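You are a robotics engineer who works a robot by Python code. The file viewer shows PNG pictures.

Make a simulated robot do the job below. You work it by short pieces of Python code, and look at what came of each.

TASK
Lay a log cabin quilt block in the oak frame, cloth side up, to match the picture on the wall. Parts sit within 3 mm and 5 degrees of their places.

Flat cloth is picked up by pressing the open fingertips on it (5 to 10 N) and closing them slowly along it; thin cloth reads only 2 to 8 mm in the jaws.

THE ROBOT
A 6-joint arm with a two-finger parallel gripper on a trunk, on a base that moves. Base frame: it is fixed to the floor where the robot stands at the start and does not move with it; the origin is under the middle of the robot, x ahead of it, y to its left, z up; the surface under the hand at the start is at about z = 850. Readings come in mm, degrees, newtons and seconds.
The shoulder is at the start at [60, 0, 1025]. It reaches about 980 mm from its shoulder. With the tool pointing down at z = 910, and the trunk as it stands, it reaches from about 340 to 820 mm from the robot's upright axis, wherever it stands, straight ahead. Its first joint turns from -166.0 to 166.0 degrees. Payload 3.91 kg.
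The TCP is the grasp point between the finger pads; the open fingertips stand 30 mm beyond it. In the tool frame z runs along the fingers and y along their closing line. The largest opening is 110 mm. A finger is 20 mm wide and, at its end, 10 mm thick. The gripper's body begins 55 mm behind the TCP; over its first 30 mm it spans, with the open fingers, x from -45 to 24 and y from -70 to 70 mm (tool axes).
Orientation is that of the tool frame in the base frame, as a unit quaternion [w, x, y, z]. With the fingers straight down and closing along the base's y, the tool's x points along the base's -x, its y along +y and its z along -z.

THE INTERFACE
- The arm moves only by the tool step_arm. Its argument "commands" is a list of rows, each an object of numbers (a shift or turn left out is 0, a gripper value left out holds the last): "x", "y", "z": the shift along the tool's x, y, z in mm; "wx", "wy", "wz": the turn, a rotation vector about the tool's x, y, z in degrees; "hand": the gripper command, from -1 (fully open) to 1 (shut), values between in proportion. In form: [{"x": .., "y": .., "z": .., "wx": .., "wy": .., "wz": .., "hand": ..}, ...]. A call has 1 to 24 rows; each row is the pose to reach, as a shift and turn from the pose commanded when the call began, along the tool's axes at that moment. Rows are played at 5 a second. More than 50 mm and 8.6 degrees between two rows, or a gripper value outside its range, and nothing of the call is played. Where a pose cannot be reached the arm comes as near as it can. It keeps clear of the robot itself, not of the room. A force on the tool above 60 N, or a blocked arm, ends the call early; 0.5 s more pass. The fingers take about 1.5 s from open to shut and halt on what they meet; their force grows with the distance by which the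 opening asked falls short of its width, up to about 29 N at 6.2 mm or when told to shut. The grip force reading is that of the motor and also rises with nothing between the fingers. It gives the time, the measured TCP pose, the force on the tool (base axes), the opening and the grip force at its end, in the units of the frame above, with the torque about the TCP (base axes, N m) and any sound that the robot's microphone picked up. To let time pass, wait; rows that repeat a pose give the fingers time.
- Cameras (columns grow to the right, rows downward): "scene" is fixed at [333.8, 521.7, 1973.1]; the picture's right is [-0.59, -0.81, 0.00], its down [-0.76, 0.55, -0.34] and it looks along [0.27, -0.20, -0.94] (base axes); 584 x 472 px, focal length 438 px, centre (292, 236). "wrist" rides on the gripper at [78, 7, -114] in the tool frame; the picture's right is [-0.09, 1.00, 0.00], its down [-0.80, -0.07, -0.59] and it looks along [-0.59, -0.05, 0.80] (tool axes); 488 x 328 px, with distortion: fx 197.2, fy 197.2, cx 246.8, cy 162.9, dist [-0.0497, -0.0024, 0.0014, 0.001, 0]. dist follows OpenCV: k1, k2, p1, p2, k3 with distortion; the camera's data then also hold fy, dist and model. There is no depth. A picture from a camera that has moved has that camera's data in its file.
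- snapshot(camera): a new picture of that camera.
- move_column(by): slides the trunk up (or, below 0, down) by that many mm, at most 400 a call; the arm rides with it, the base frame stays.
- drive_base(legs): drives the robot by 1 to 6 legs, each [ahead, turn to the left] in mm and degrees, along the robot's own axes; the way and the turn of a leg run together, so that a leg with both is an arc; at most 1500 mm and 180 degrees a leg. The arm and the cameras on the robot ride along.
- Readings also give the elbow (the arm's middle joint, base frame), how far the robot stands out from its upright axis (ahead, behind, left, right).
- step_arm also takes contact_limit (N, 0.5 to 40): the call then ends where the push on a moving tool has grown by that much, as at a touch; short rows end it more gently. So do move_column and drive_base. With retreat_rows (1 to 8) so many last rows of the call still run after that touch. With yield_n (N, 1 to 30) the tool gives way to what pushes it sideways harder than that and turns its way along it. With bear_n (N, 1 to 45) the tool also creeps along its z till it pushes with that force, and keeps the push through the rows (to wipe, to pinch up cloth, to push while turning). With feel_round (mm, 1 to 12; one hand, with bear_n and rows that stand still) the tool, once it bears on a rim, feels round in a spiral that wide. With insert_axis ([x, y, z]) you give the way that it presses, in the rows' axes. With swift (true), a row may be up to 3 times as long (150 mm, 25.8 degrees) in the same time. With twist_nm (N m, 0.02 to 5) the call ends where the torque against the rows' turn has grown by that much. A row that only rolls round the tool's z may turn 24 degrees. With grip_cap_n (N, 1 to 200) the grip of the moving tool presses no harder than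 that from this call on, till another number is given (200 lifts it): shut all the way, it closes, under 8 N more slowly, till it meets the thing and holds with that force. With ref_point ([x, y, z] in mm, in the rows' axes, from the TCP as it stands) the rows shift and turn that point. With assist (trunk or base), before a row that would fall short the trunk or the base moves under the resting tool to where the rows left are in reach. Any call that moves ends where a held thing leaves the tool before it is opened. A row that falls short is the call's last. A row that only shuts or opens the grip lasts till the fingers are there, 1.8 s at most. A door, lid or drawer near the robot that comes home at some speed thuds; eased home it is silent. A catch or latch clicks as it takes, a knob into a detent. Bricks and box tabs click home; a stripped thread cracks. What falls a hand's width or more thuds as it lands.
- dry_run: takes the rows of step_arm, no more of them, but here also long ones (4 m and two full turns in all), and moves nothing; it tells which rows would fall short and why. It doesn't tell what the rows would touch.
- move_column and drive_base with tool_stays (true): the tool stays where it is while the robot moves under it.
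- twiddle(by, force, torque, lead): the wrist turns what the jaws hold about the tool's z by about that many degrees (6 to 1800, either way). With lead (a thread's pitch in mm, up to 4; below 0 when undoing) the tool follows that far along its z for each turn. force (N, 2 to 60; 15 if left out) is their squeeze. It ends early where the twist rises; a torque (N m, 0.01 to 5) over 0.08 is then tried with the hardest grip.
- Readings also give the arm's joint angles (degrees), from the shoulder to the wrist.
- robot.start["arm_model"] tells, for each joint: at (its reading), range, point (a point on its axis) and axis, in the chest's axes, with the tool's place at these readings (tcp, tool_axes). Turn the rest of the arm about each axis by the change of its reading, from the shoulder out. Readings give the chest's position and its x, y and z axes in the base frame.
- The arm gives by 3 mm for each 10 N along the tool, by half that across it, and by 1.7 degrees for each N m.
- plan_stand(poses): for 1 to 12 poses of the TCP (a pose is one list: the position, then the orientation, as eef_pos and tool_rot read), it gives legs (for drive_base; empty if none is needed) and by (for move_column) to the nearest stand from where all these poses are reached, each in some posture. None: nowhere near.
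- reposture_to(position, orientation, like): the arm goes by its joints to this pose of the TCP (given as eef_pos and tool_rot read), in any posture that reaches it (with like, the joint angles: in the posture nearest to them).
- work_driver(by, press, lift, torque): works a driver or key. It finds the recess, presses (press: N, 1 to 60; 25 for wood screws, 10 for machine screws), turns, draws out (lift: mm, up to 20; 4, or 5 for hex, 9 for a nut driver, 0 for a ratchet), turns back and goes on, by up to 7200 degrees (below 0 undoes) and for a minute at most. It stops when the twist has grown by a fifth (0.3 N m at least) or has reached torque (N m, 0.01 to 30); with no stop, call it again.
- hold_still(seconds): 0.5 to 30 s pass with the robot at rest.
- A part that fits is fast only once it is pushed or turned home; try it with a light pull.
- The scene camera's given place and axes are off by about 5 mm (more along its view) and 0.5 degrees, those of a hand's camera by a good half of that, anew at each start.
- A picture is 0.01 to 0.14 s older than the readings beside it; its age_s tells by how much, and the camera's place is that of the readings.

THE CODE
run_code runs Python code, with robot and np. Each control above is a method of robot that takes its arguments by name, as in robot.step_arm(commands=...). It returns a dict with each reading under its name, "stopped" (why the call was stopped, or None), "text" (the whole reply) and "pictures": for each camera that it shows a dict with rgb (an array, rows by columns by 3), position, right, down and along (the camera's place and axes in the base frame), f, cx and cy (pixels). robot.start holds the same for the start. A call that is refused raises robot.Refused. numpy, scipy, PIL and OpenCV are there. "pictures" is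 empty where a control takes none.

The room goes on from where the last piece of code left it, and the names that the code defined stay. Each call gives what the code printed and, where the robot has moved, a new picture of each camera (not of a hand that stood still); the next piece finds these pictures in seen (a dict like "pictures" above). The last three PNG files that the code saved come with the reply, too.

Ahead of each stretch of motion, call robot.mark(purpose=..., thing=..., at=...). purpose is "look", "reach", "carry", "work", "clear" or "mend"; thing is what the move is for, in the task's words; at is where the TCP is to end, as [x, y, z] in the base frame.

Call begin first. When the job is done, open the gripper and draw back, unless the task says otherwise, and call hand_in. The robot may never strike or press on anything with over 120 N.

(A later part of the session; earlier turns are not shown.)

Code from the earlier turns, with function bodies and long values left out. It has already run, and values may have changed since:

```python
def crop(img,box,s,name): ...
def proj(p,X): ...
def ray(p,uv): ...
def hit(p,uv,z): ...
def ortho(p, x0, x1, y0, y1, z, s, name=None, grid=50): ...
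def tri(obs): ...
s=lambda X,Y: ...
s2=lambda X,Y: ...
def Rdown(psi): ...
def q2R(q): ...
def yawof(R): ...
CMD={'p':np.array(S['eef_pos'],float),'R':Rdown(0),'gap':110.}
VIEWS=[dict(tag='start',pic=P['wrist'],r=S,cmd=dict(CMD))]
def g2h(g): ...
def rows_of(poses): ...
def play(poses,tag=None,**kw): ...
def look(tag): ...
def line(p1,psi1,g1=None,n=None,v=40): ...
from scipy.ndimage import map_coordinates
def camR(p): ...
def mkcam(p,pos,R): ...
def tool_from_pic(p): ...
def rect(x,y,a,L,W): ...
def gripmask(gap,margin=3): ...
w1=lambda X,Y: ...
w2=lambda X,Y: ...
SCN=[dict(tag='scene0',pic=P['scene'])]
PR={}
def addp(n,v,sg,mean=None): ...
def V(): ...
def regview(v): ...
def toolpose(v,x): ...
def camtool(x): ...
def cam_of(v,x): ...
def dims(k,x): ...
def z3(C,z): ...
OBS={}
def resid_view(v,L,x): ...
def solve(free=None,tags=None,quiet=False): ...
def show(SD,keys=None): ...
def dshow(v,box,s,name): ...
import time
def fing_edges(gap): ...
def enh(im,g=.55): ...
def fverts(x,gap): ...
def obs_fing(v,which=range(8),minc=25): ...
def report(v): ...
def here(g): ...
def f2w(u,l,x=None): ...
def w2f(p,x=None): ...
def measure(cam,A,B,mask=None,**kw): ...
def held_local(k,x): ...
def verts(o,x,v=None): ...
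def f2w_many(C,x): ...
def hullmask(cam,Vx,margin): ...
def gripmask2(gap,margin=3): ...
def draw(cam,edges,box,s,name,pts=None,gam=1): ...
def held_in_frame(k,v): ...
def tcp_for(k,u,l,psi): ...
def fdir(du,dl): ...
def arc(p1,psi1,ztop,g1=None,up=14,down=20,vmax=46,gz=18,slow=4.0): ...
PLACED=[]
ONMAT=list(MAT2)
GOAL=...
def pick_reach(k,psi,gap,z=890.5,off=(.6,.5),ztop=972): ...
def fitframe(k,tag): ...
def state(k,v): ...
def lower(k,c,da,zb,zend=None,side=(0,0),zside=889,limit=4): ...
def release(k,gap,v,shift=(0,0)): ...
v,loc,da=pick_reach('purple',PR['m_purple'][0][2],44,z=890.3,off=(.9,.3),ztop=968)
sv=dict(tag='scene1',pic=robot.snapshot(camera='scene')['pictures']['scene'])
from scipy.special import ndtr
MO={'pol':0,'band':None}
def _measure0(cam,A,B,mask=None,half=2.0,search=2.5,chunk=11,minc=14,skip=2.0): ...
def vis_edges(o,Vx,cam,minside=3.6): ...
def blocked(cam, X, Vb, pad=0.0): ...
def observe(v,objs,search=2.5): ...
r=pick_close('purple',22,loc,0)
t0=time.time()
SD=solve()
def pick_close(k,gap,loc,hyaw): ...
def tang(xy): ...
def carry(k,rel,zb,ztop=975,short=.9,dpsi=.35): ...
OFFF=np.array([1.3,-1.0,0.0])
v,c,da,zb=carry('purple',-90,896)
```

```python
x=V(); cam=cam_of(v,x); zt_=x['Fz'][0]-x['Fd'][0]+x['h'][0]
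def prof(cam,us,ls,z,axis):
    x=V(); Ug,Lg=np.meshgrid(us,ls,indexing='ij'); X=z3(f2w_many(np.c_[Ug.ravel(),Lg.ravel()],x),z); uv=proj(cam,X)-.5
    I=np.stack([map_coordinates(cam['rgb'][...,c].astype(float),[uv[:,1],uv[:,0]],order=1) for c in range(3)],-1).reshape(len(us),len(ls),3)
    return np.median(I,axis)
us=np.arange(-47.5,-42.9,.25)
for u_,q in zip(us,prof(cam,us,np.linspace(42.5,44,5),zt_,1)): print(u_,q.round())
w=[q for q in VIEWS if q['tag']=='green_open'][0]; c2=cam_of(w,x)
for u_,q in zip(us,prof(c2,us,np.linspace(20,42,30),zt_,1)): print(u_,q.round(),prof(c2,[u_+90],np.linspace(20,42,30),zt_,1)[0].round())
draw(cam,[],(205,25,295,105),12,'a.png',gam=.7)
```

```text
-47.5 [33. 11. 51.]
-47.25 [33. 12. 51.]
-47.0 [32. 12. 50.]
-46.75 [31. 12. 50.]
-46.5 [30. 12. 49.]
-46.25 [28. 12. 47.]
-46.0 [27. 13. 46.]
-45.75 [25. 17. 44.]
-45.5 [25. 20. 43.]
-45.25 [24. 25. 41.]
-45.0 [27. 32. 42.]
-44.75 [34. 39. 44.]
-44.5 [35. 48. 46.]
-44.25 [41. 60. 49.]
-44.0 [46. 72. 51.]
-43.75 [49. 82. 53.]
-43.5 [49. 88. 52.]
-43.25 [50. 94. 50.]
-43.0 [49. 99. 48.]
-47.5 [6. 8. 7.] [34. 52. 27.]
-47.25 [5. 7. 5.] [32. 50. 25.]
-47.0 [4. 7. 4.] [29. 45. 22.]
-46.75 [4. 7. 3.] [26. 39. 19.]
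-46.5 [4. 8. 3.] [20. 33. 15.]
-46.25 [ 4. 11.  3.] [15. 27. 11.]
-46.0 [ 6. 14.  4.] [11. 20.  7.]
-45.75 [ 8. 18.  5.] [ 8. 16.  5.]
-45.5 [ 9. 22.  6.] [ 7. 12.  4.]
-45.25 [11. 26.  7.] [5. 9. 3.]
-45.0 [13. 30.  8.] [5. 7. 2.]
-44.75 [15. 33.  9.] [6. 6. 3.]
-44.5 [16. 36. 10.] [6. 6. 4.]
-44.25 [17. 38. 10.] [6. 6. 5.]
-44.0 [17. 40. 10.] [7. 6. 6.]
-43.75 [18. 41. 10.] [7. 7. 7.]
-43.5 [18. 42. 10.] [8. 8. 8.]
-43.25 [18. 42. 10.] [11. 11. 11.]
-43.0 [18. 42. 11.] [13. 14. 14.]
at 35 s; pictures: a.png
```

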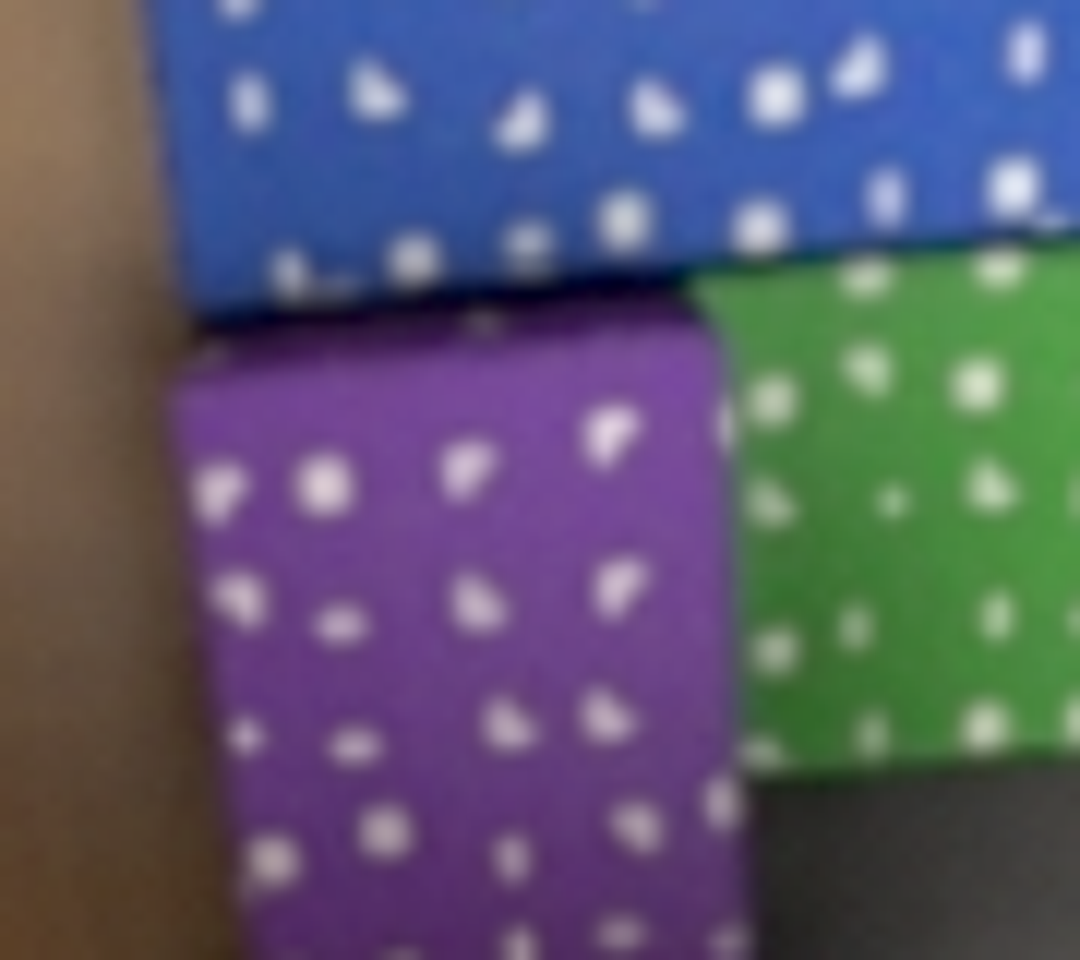

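```python
def lower(k,c,da,zb,zend=None,side=(0,0),zside=889,limit=4,tag='_dn'):
    zfl=PR['Fz'][0][0]-PR['Fd'][0][0]; zend=zfl-.2 if zend is None else zend
    d=fdir(GOAL[k][0]-c[0],GOAL[k][1]-c[1]); sd=fdir(*side); p0=CMD['p'].copy(); psi=yawof(CMD['R'])-da; z0=zb.mean(); H=z0-zend
    zs=[.5,1.8]
    while zs[-1]<H-1e-6: zs.append(min(H,zs[-1]+(2.2 if H-zs[-1]>5 else 1.3)))
    po=[(p0+d+sd*np.clip((z0-z-zend-1)/(zside-zend-1),0,1)+[0,0,-z],psi,None) for z in zs]
    robot.mark(purpose='carry',thing=k+' piece',at=[float(q) for q in po[-1][0]])
    r=play(po,k+tag,contact_limit=limit); print('rows',len(po)); res=fitframe(k,k+tag)
    if r['stopped']:
        CMD['p'][2]=min(p0[2],max(CMD['p'][2],p0[2]-(z0-res[3].mean())-.3)); print('cmd z now',CMD['p'][2])
    return (r,)+res
GOAL['purple']=(-60.5,-14.9,-90)
r,v,c,da,zb=lower('purple',c,da,zb)
draw(cam_of(v,V()),[],(170,0,350,200),5,'a.png',gam=.7)
```

```text
purple_dn t 37.9 stop None pos [423.6, 428.8, 919.4] err [ 0.7 -0.5  2.3] rot err [ 0.05 -0.25 -0.15] F [0.2, -0.1, 0.0] gap 28.4 grip 28.4 {}
rows 11
purple_dn fit [424.78 428.67 918.19] -105.25 fit-cmd [ 1.84 -0.59  1.05] rot [-0.02 -0.25 -0.12] | pic-fit [-0.1 -0.1  1. ] eef-fit [-1.2  0.1  1.2]
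h_purple [ 5.900e-01  7.000e-02  2.515e+01  1.100e-01 -1.900e-01 -1.000e-02] +- [0.09 0.07 0.32 0.09 0.24 0.25]
p_blue [-0.1  60.52  0.08] +- [0.04 0.02 0.03]
p_green [-0.75 30.31 -0.71] +- [0.08 0.06 0.1 ]
purple at [-60.45 -14.56] goal (-60.5, -14.9, -90) turn off 0.07 bottom z [880.5 880.8 880.7 880.4] res 0.1 70
at 38 s; pictures: scene, wrist, a.png
```

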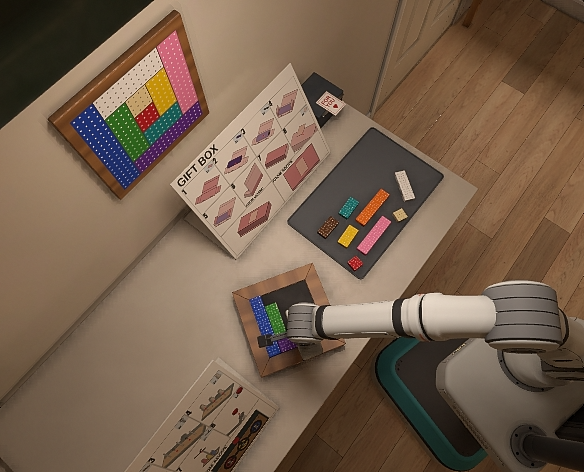

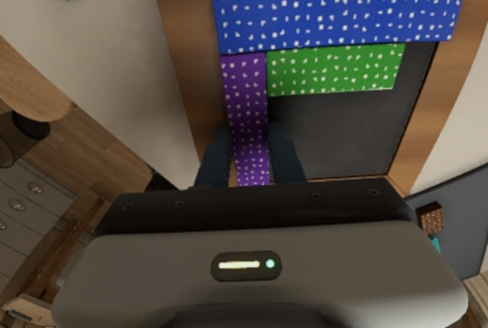

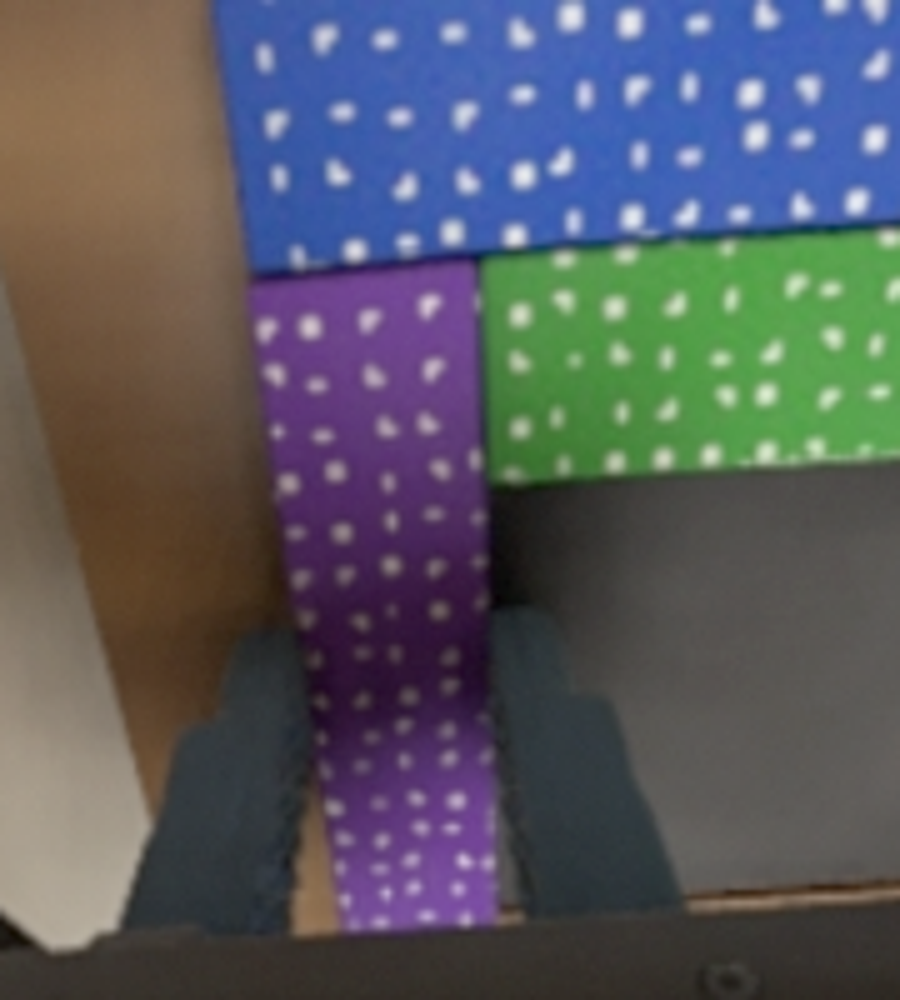

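```python
w=release('purple',38,v)
v,loc,da=pick_reach('pink',PR['m_pink'][0][2],40,z=889.8,off=(1.3,.0),ztop=968)
def scenefit(tag,name='b.png'):
    sv=dict(tag=tag,pic=robot.snapshot(camera='scene')['pictures']['scene']); SCN.append(sv); observe(sv,PLACED+['Fi','Fo']); 
    print('scene res',np.round(1.48*np.median(np.abs(resid_view(*OBS[tag],V()))),2)); crop(sv['pic']['rgb'],(225,255,355,385),6,name); del OBS[tag]; return sv
scenefit('scene2');
```

```text
purple_open t 38.7 stop None pos [423.7, 428.9, 919.2] err [ 0.8 -0.4  2.1] rot err [ 0.05 -0.25 -0.15] F [1.4, 0.4, 0.4] gap 37.5 grip 0.0 {'mean force': [-0.15, -0.01, 0.0]}
{'purple_open': (66, 0.07)}
held at [-60.45 -14.56] -89.93
p_purple [-60.43 -14.56 -89.73] +- [0.13 0.4  0.21]
purple_open fit [424.87 428.71 918.03] -105.24 fit-cmd [ 1.93 -0.55  0.89] rot [-0.01 -0.24 -0.12] | pic-fit [-0.1 -0.   1. ] eef-fit [-1.2  0.2  1.2]
pink_pre t 41.9 stop None pos [529.7, 106.0, 891.1] err [ 0.1 -2.1  1.3] rot err [ 0.14  0.18 -0.21] F [-0.1, 1.1, -0.9] gap 40.6 grip 0.0 {}
pink_pre fit [530.79 106.68 890.19] -75.11 fit-cmd [ 1.24 -1.39  0.39] rot [ 0.07  0.24 -0.11] | pic-fit [-1.9  0.1  0. ] eef-fit [-1.1 -0.7  0.9]
pink in tool [ 1.33  0.49 23.53] turn 0.11 n 118
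scene res 0.13
at 42 s; pictures: scene, wrist, a.png, b.png
```

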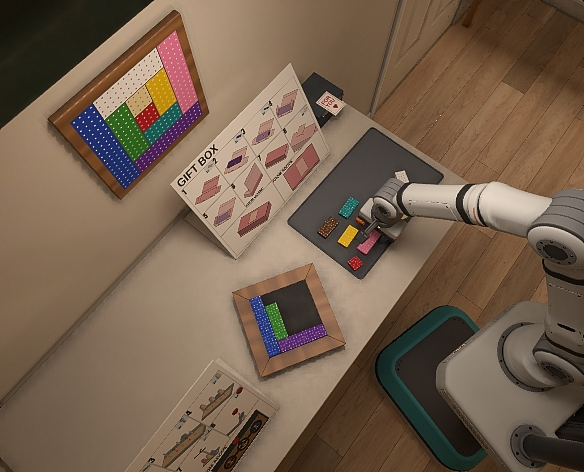

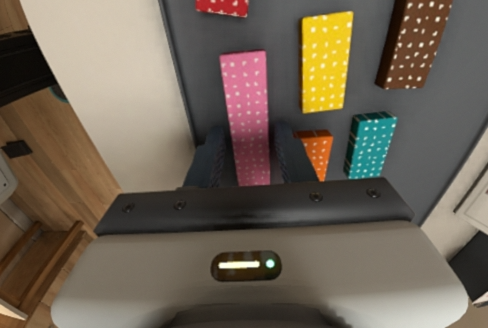

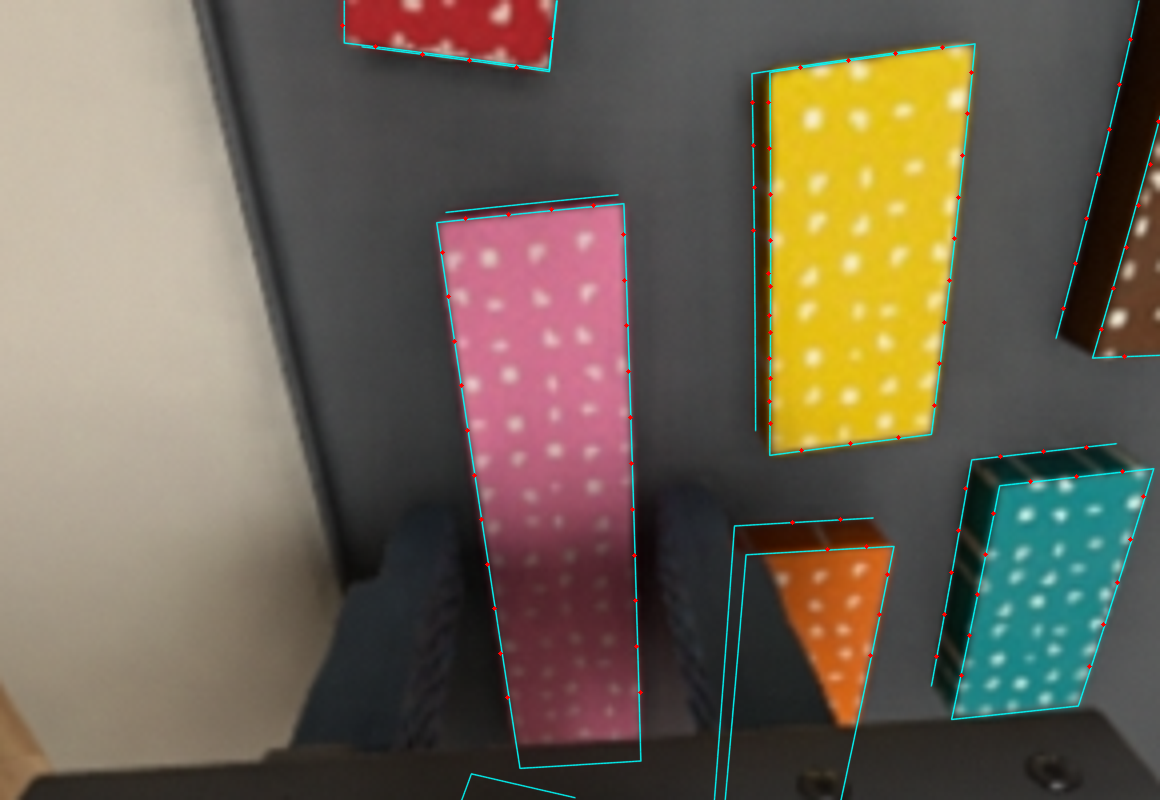

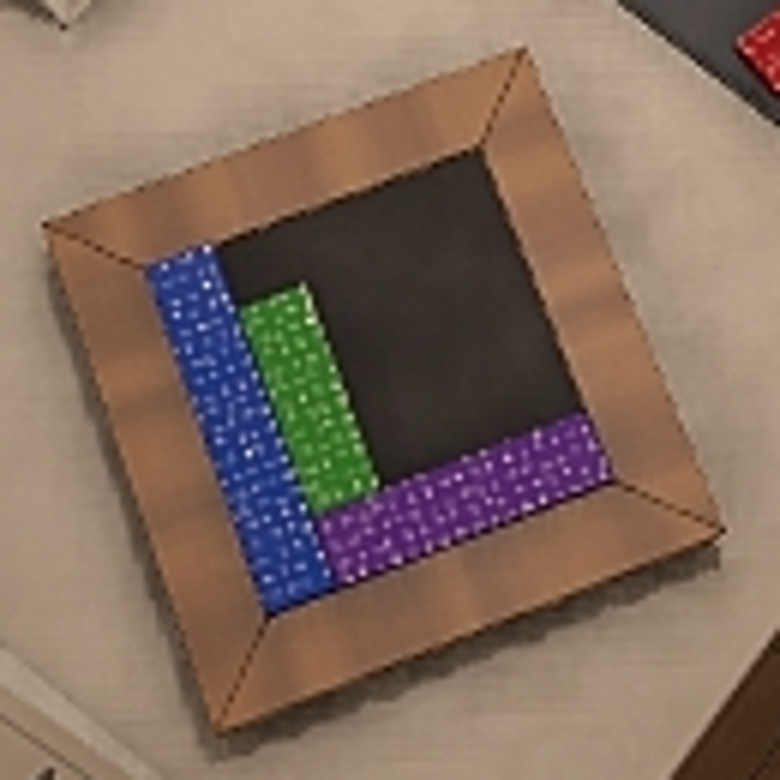

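```python
r=pick_close('pink',22,loc,0); assert 26<r['finger_gap']<30
OFFF=np.array([1.7,-1.0,0.4]); GOAL['pink']=(14.9,-60.2,0)
v,c,da,zb=carry('pink',0,896,ztop=965,dpsi=0)
dshow(v,(130,0,450,200),4.4,'a.png')
```

```text
pink_close t 43.1 stop None pos [529.8, 106.1, 891.0] err [ 0.2 -2.   1.2] rot err [ 0.14  0.18 -0.21] F [-0.3, -0.1, 0.4] gap 28.2 grip 28.6 {'mean force': [0.01, -0.08, -0.03]}
{'pink_close': (111, 0.15)}
h_pink [ 1.280e+00 -3.000e-02  2.381e+01 -5.000e-02 -1.200e-01 -1.000e-02] +- [0.11 0.08 0.31 0.11 0.24 0.25]
pink_h t 46.2 stop None pos [487.0, 364.5, 931.9] err [ 1.2 -0.6  0.1] rot err [-0.13 -0.1   0.25] F [-0.2, -0.5, -0.9] gap 28.2 grip 28.1 {}
pink_h fit [487.2  364.92 931.87] -15.2 fit-cmd [ 1.45 -0.22  0.04] rot [-0.2  -0.07  0.23] | pic-fit [-0.1 -0.4  0. ] eef-fit [-0.2 -0.4  0. ]
h_pink [ 1.37  0.05 23.56 -0.08 -0.   -0.  ] +- [0.11 0.06 0.28 0.09 0.23 0.25]
p_blue [-0.09 60.52  0.08] +- [0.04 0.02 0.03]
p_green [-0.74 30.3  -0.71] +- [0.05 0.03 0.07]
p_purple [-60.45 -14.56 -89.73] +- [0.09 0.4  0.16]
pink at [ 15.15 -60.05] goal (14.9, -60.2, 0) turn off 0.31 bottom z [895.7 896.  896.  895.8] res 0.07 97
at 46 s; pictures: scene, wrist, a.png
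```

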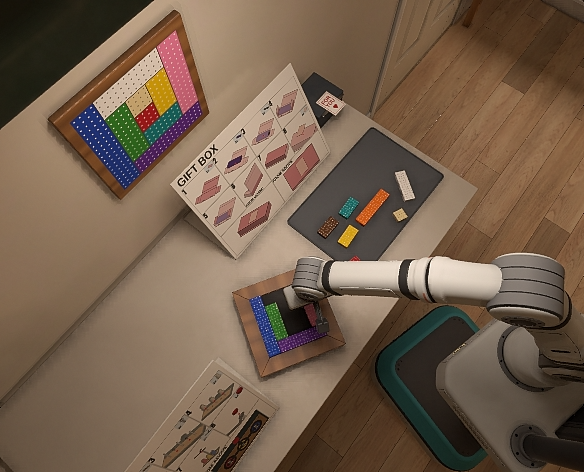

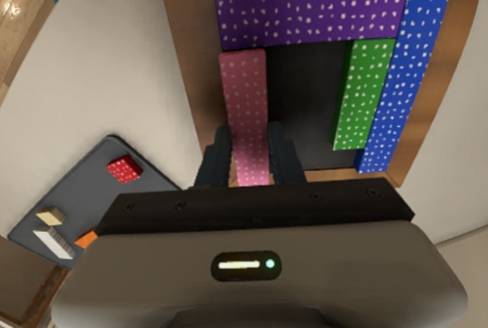

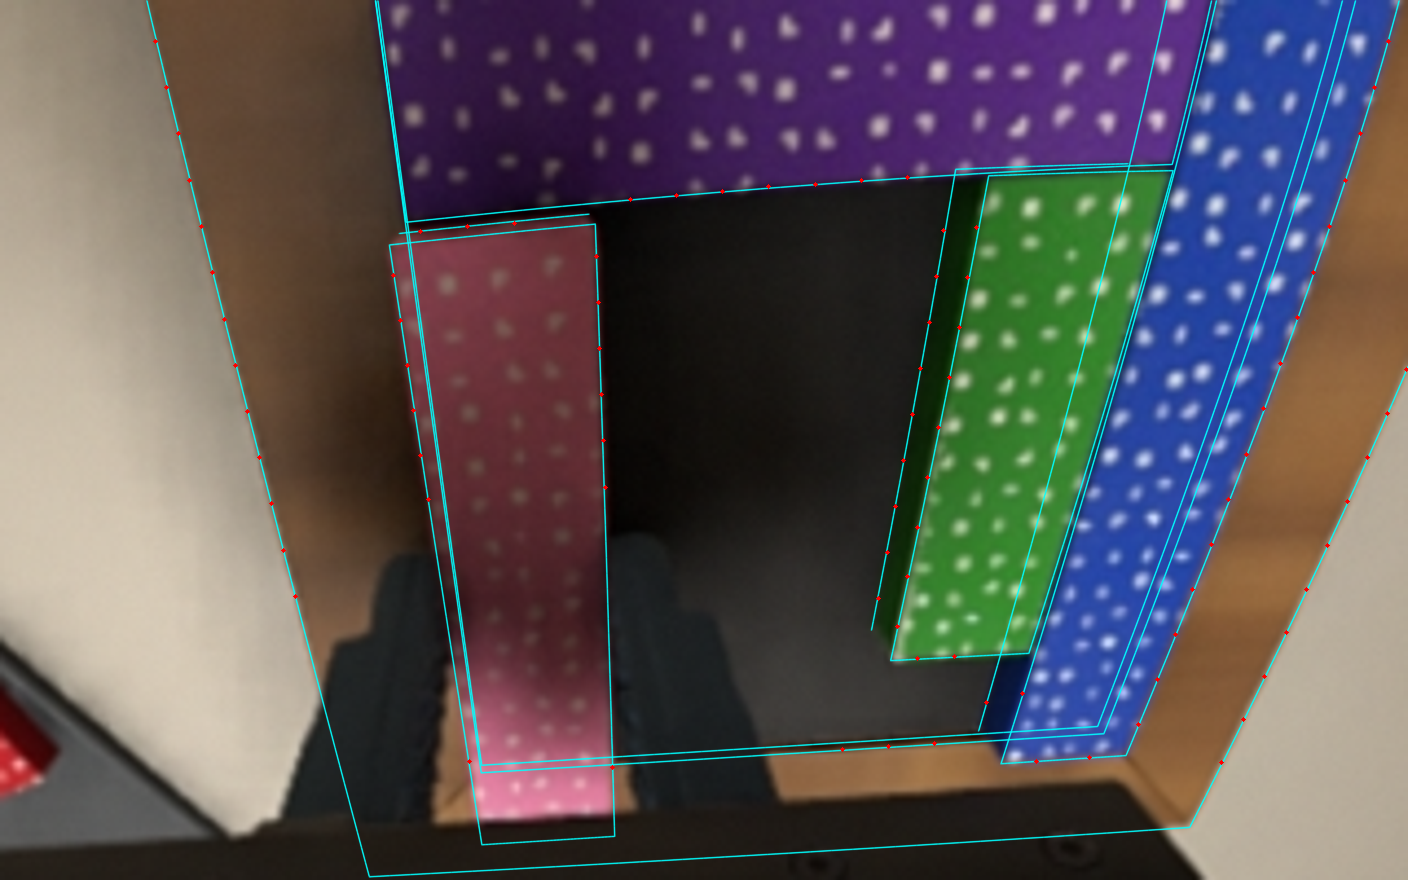

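```python
r,v,c,da,zb=lower('pink',c,da,zb)
draw(cam_of(v,V()),[],(170,0,400,200),5,'a.png',gam=.7)
```

```text
pink_dn t 49.0 stop stopped in row 10: the force on the tool changed by as much as was asked; the commanded pose now lies on the row's line, as far along as the tool got pos [486.0, 364.2, 917.1] err [ 0.5 -0.9  1.2] rot err [0.02 0.11 0.22] F [-0.1, 0.5, 0.3] gap 28.2 grip 28.0 {}
rows 10
pink_dn fit [486.17 364.92 916.27] -15.47 fit-cmd [ 0.7  -0.15  0.41] rot [-0.13  0.11  0.26] | pic-fit [-1.3  0.1 -0.2] eef-fit [-0.2 -0.7  0.8]
h_pink [ 1.39  0.08 23.44 -0.09  0.05 -0.  ] +- [0.11 0.06 0.25 0.08 0.23 0.25]
p_blue [-0.09 60.52  0.07] +- [0.04 0.02 0.03]
p_green [-0.73 30.28 -0.68] +- [0.05 0.03 0.07]
p_purple [-60.47 -14.56 -89.8 ] +- [0.05 0.4  0.13]
pink at [ 14.01 -60.28] goal (14.9, -60.2, 0) turn off 0.05 bottom z [880.5 880.2 880.3 880.6] res 0.08 85
cmd z now 916.0518411345382
at 49 s; pictures: scene, wrist, a.png
```

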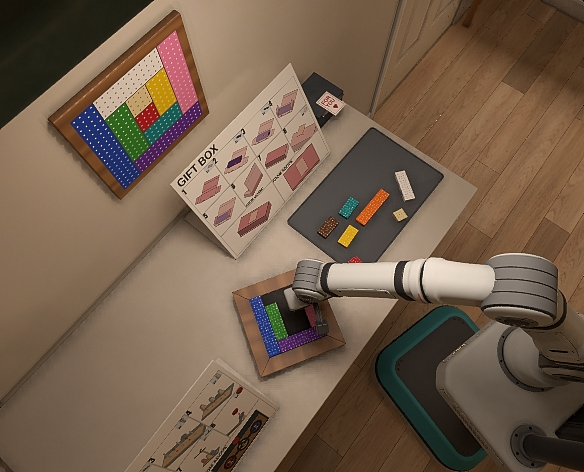

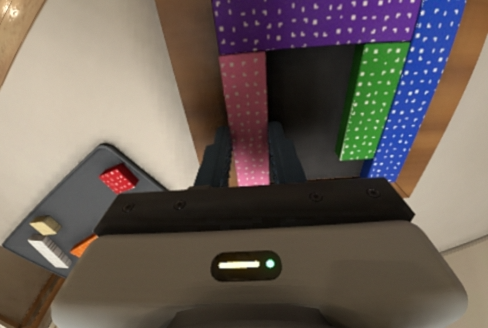

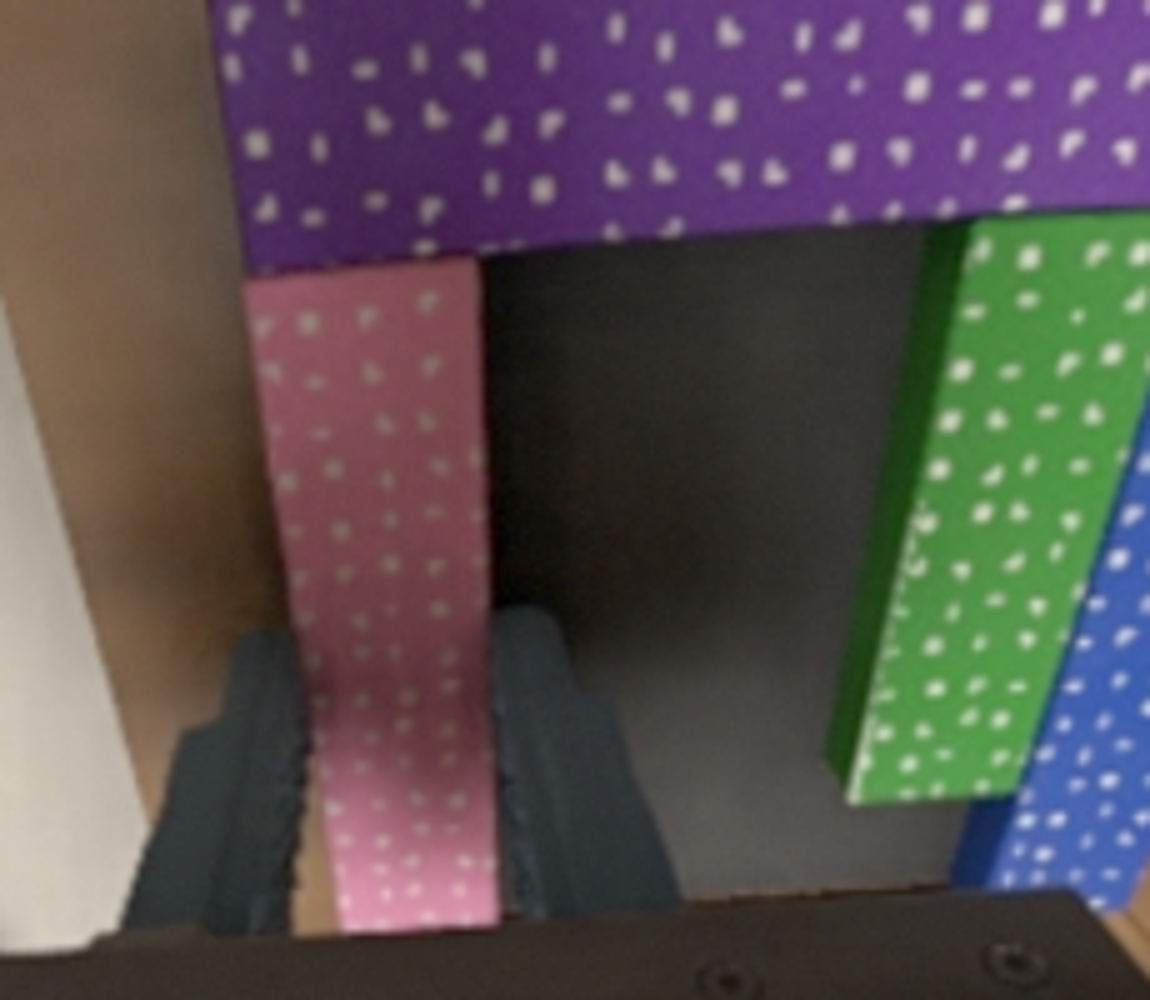

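```python
w=release('pink',38,v)
v,loc,da=pick_reach('yellow',PR['m_yellow'][0][2]+90,69,z=889.8,off=(1.1,-.6),ztop=962)
scenefit('scene3');
```

```text
pink_open t 49.8 stop None pos [486.6, 364.2, 915.1] err [ 1.1 -0.9 -1. ] rot err [0.13 0.1  0.11] F [-0.1, 0.0, 1.0] gap 37.5 grip 0.0 {'mean force': [0.19, -0.11, 0.24]}
{'pink_open': (84, 0.1)}
held at [ 14.01 -60.28] 0.05
p_pink [ 14.01 -59.94  -0.39] +- [0.4  0.09 0.13]
pink_open fit [486.36 364.22 915.84] -15.67 fit-cmd [ 0.89 -0.84 -0.22] rot [-0.04  0.14  0.06] | pic-fit [-0.6  0.6 -0.3] eef-fit [ 0.2 -0.  -0.7]
yellow_pre t 52.1 stop None pos [570.0, 165.6, 889.9] err [ 1.4 -1.7  0.1] rot err [0.11 0.02 0.01] F [-0.3, -0.1, -0.6] gap 68.4 grip 0.0 {}
yellow_pre fit [570.45 165.97 889.7 ] 18.48 fit-cmd [ 1.82 -1.33 -0.1 ] rot [-0.    0.04 -0.04] | pic-fit [-0.7 -0.6  0.3] eef-fit [-0.4 -0.4  0.2]
yellow in tool [ 0.44  0.93 23.04] turn 0.08 n 127
scene res 0.09
at 52 s; pictures: scene, wrist, a.png, b.png
```

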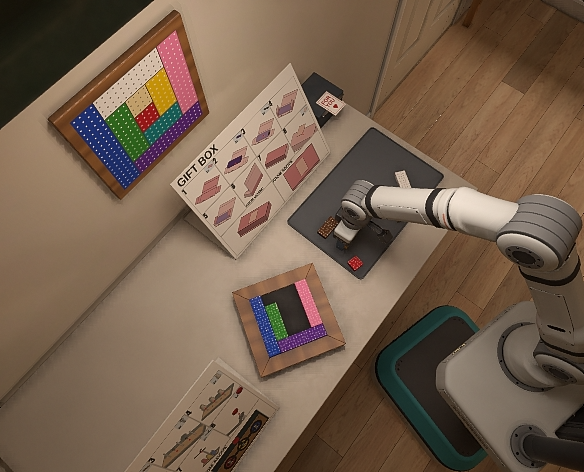

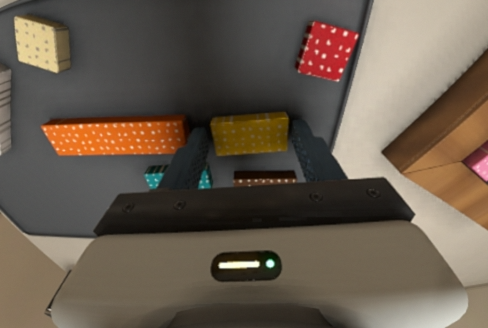

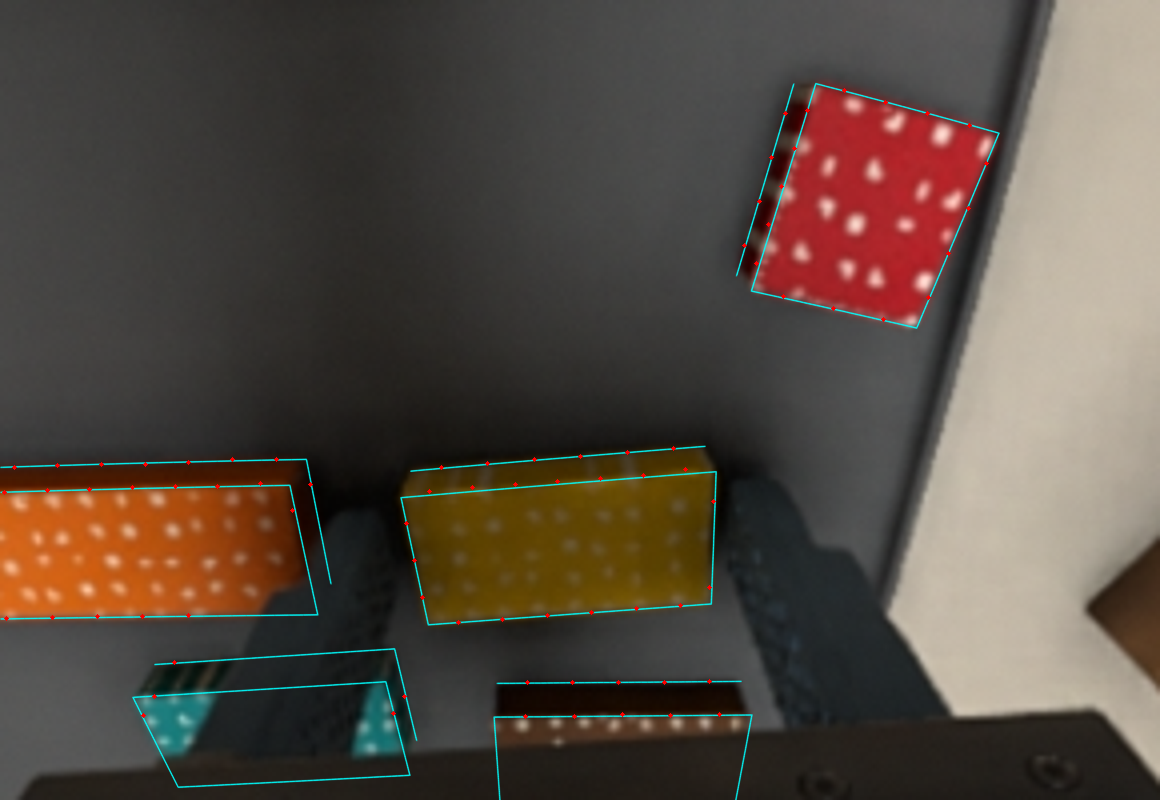

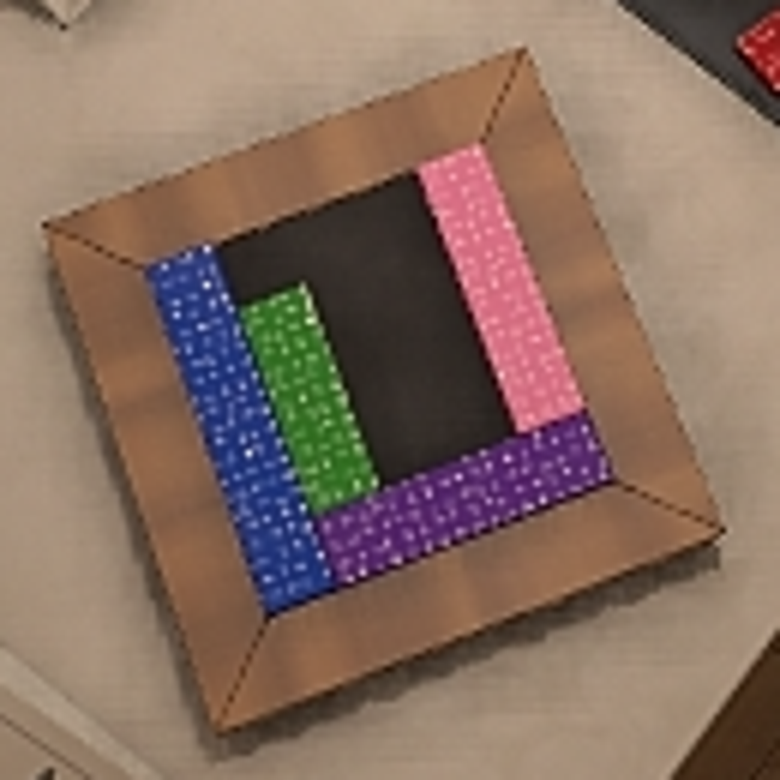

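```python
r=pick_close('yellow',51,loc,90); assert 56<r['finger_gap']<60
OFFF=np.array([1.5,-0.8,0.2]); GOAL['yellow']=(15.0,-30.0,0)
v,c,da,zb=carry('yellow',90,896,ztop=962,dpsi=0)
dshow(v,(90,0,420,200),4.2,'a.png')
```

```text
yellow_close t 53.4 stop None pos [570.8, 166.2, 891.2] err [ 2.2 -1.1  1.4] rot err [0.11 0.02 0.01] F [-0.2, -0.6, -0.1] gap 58.6 grip 28.6 {'mean force': [0.09, 0.11, -0.01]}
{'yellow_close': (121, 0.21)}
h_yellow [ 6.900e-01 -0.000e+00  2.280e+01  8.983e+01 -1.800e-01  5.000e-02] +- [0.18 0.2  0.33 0.25 0.24 0.24]
yellow_h t 56.1 stop None pos [494.0, 394.4, 931.7] err [ 0.9 -0.6  0.7] rot err [ 0.13  0.39 -0.26] F [-0.6, 0.6, 0.4] gap 58.6 grip 29.2 {}
yellow_h fit [494.65 393.87 930.83] 74.41 fit-cmd [ 1.6  -1.11 -0.2 ] rot [ 0.1   0.3  -0.16] | pic-fit [-0.9 -2.   0.5] eef-fit [-0.6  0.5  0.9]
h_yellow [ 9.800e-01  0.000e+00  2.242e+01  8.982e+01 -3.800e-01  4.000e-02] +- [0.17 0.2  0.31 0.22 0.22 0.24]
p_blue [-9.000e-02  6.053e+01  6.000e-02] +- [0.04 0.02 0.02]
p_green [-0.72 30.27 -0.64] +- [0.05 0.03 0.06]
p_purple [-60.47 -14.49 -89.82] +- [0.03 0.13 0.1 ]
p_pink [ 14.01 -59.88  -0.36] +- [0.4  0.05 0.08]
yellow at [ 15.74 -31.  ] goal (15.0, -30.0, 0) turn off 0.01 bottom z [896.2 895.9 895.7 896. ] res 0.11 115
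at 56 s; pictures: scene, wrist, a.png
```

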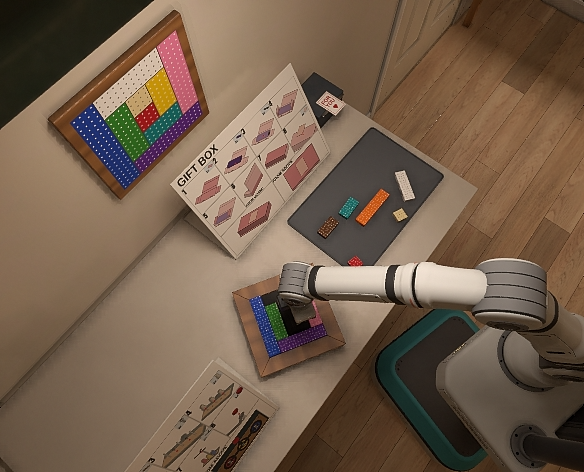

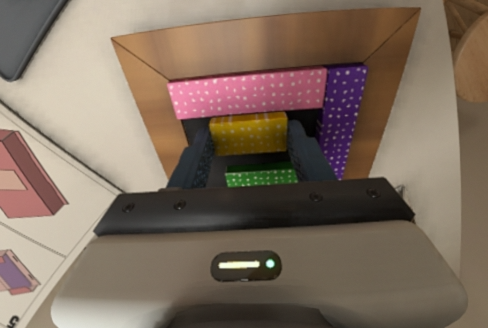

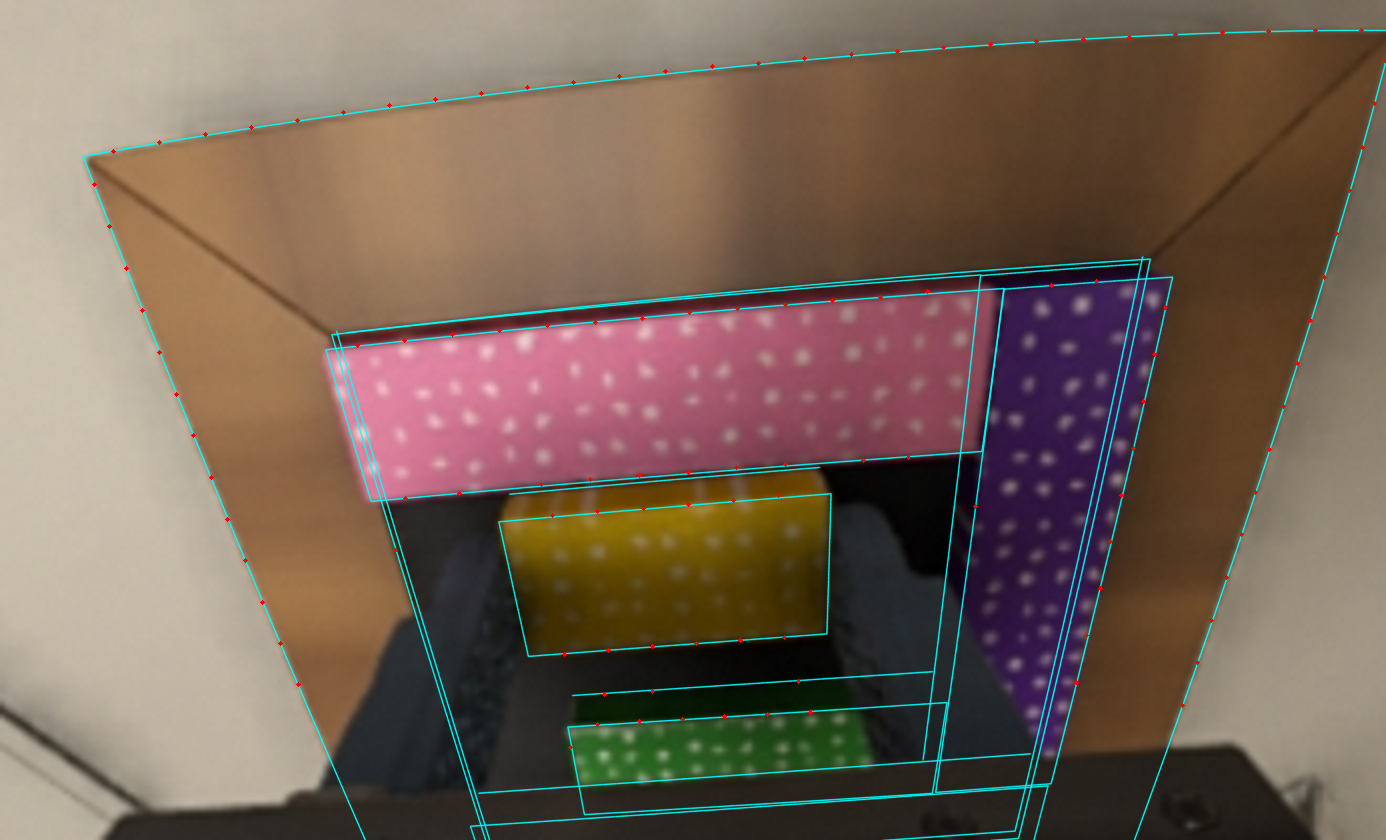

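```python
PR['p_pink'][0][0]=14.6; PR['p_pink'][1][0]=14.6
t0=time.time(); SD=solve(); print(time.time()-t0); show(SD,['wt','wr','zt','h','c','g','bw','h_yellow','F','Fz','Fi','Fo','Fd']+PLACED)
c,da,zb=state('yellow',v)
```

```text
{'scene0': (119, 0.11), 'start': (126, 0.14), 'in1': (125, 0.11), 'in2': (123, 0.17), 'blue_pre': (127, 0.18), 'blue_close': (118, 0.2), 'blue_h1': (152, 0.14), 'blue_h2': (81, 0.1), 'blue_dn': (79, 0.11), 'blue_open': (70, 0.09), 'green_pre': (26, 0.09), 'green_close': (56, 0.12), 'green_h': (111, 0.14), 'green_dn': (98, 0.08), 'green_open': (99, 0.09), 'purple_pre': (147, 0.12), 'scene1': (52, 0.13), 'purple_close': (169, 0.13), 'purple_h': (81, 0.11), 'purple_dn': (70, 0.1), 'purple_open': (66, 0.07), 'pink_pre': (118, 0.1), 'pink_close': (111, 0.12), 'pink_h': (97, 0.06), 'pink_dn': (85, 0.06), 'pink_open': (84, 0.09), 'yellow_pre': (127, 0.14), 'yellow_close': (121, 0.23), 'yellow_h': (115, 0.11)}
58.57589244842529
wt [-0.59 -1.79  0.68] +- [0.15 0.1  0.28]
wr [0.19 0.12 0.03] +- [0.03 0.02 0.04]
zt [866.32] +- [0.3]
h [12.39] +- [0.05]
c [30.] +- [0.03]
g [0.69] +- [0.03]
bw [0.] +- [0.01]
h_yellow [ 1.030e+00  0.000e+00  2.257e+01  8.978e+01 -3.400e-01  5.000e-02] +- [0.22 0.2  0.32 0.22 0.22 0.24]
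F [487.06 427.   -15.46] +- [0.17 0.17 0.04]
Fz [882.67] +- [0.31]
Fi [150.9] +- [0.14]
Fo [219.5] +- [0.17]
Fd [2.87] +- [0.07]
p_blue [-5.000e-02  6.055e+01  6.000e-02] +- [0.05 0.06 0.03]
p_green [-0.68 30.26 -0.64] +- [0.07 0.05 0.06]
p_purple [-60.45 -14.45 -89.83] +- [0.09 0.13 0.1 ]
p_pink [ 14.6  -59.88  -0.36] +- [0.4  0.08 0.08]
yellow [ 15.69 -31.19] 0.05 [896.3 896.  895.8 896.1]
at 56 s; pictures: none, as the robot has not moved
```

```python
r,v,c,da,zb=lower('yellow',c,da,zb,side=(0,.7))
draw(cam_of(v,V()),[],(130,30,400,200),5,'a.png',gam=.7)
```

```text
yellow_dn t 58.3 stop None pos [495.3, 395.1, 916.0] err [ 2.6 -1.2  1.4] rot err [ 0.02  0.16 -0.21] F [-0.7, -0.1, 1.2] gap 58.6 grip 28.5 {}
rows 10
yellow_dn fit [494.54 395.16 915.88] 74.29 fit-cmd [ 1.84 -1.15  1.28] rot [ 0.07  0.24 -0.23] | pic-fit [-0.1 -0.  -0.2] eef-fit [ 0.8 -0.1  0.1]
h_yellow [ 1.050e+00  0.000e+00  2.247e+01  8.980e+01 -3.700e-01  5.000e-02] +- [0.17 0.2  0.29 0.21 0.22 0.24]
p_blue [-5.000e-02  6.055e+01  6.000e-02] +- [0.04 0.02 0.02]
p_green [-0.68 30.26 -0.63] +- [0.05 0.02 0.06]
p_purple [-60.45 -14.43 -89.86] +- [0.03 0.09 0.08]
p_pink [ 14.69 -59.82  -0.34] +- [0.13 0.04 0.05]
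yellow at [ 15.54 -29.66] goal (15.0, -30.0, 0) turn off -0.05 bottom z [881.2 881.  880.8 881. ] res 0.09 105
at 58 s; pictures: scene, wrist, a.png
```

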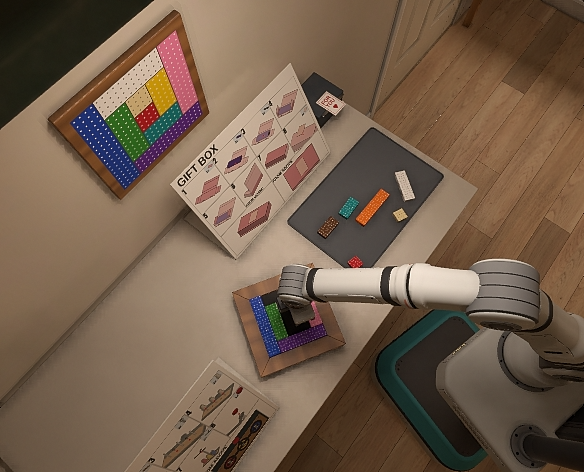

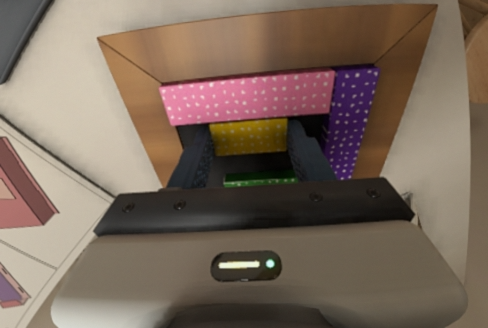

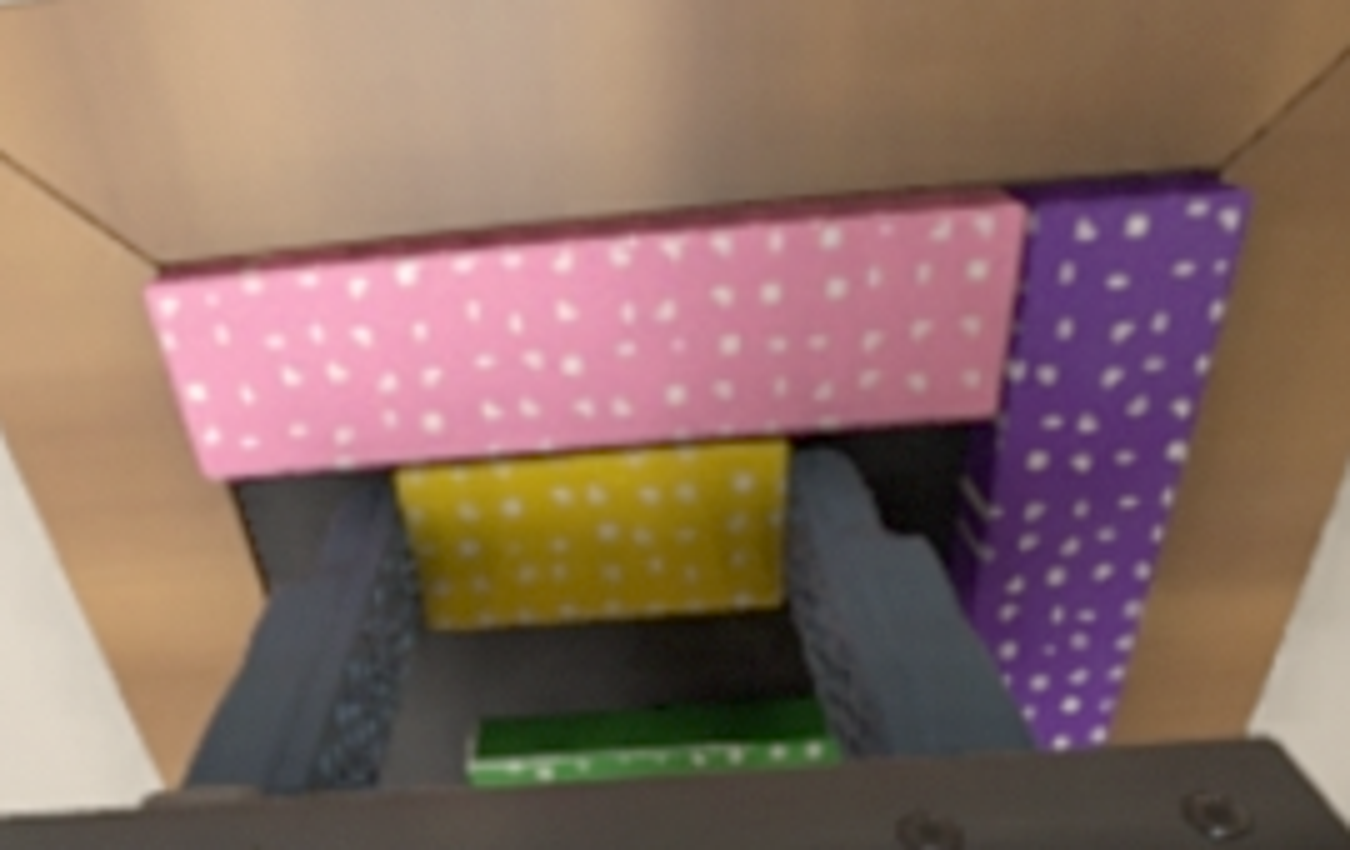

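```python
p=CMD['p']+fdir(-.7,-.9)+[0,0,-.7]
robot.mark(purpose='carry',thing='yellow piece',at=[float(q) for q in p])
r=play([((p+CMD['p'])/2,CMD['R'],None),(p,CMD['R'],None)],'yellow2_dn')
v,c,da,zb=fitframe('yellow','yellow2_dn')
```

```text
yellow2_dn t 59.0 stop None pos [494.4, 395.5, 916.3] err [ 2.6 -0.1  2.4] rot err [ 0.09  0.07 -0.21] F [1.7, 1.8, 5.5] gap 58.6 grip 28.8 {}
yellow2_dn fit [493.56 394.94 915.86] 74.28 fit-cmd [ 1.78 -0.68  1.95] rot [ 0.14  0.1  -0.24] | pic-fit [-0.6 -2.2  0.7] eef-fit [0.8 0.6 0.4]
h_yellow [ 1.050e+00  0.000e+00  2.243e+01  8.981e+01 -3.900e-01  5.000e-02] +- [0.17 0.2  0.29 0.2  0.22 0.23]
p_blue [-5.000e-02  6.055e+01  6.000e-02] +- [0.04 0.02 0.02]
p_green [-0.68 30.26 -0.64] +- [0.05 0.02 0.06]
p_purple [-60.46 -14.43 -89.88] +- [0.03 0.07 0.07]
p_pink [ 14.69 -59.8   -0.32] +- [0.08 0.03 0.04]
yellow at [ 14.73 -30.07] goal (15.0, -30.0, 0) turn off -0.07 bottom z [881.2 881.1 880.9 881. ] res 0.08 107
at 59 s; pictures: scene, wrist
```

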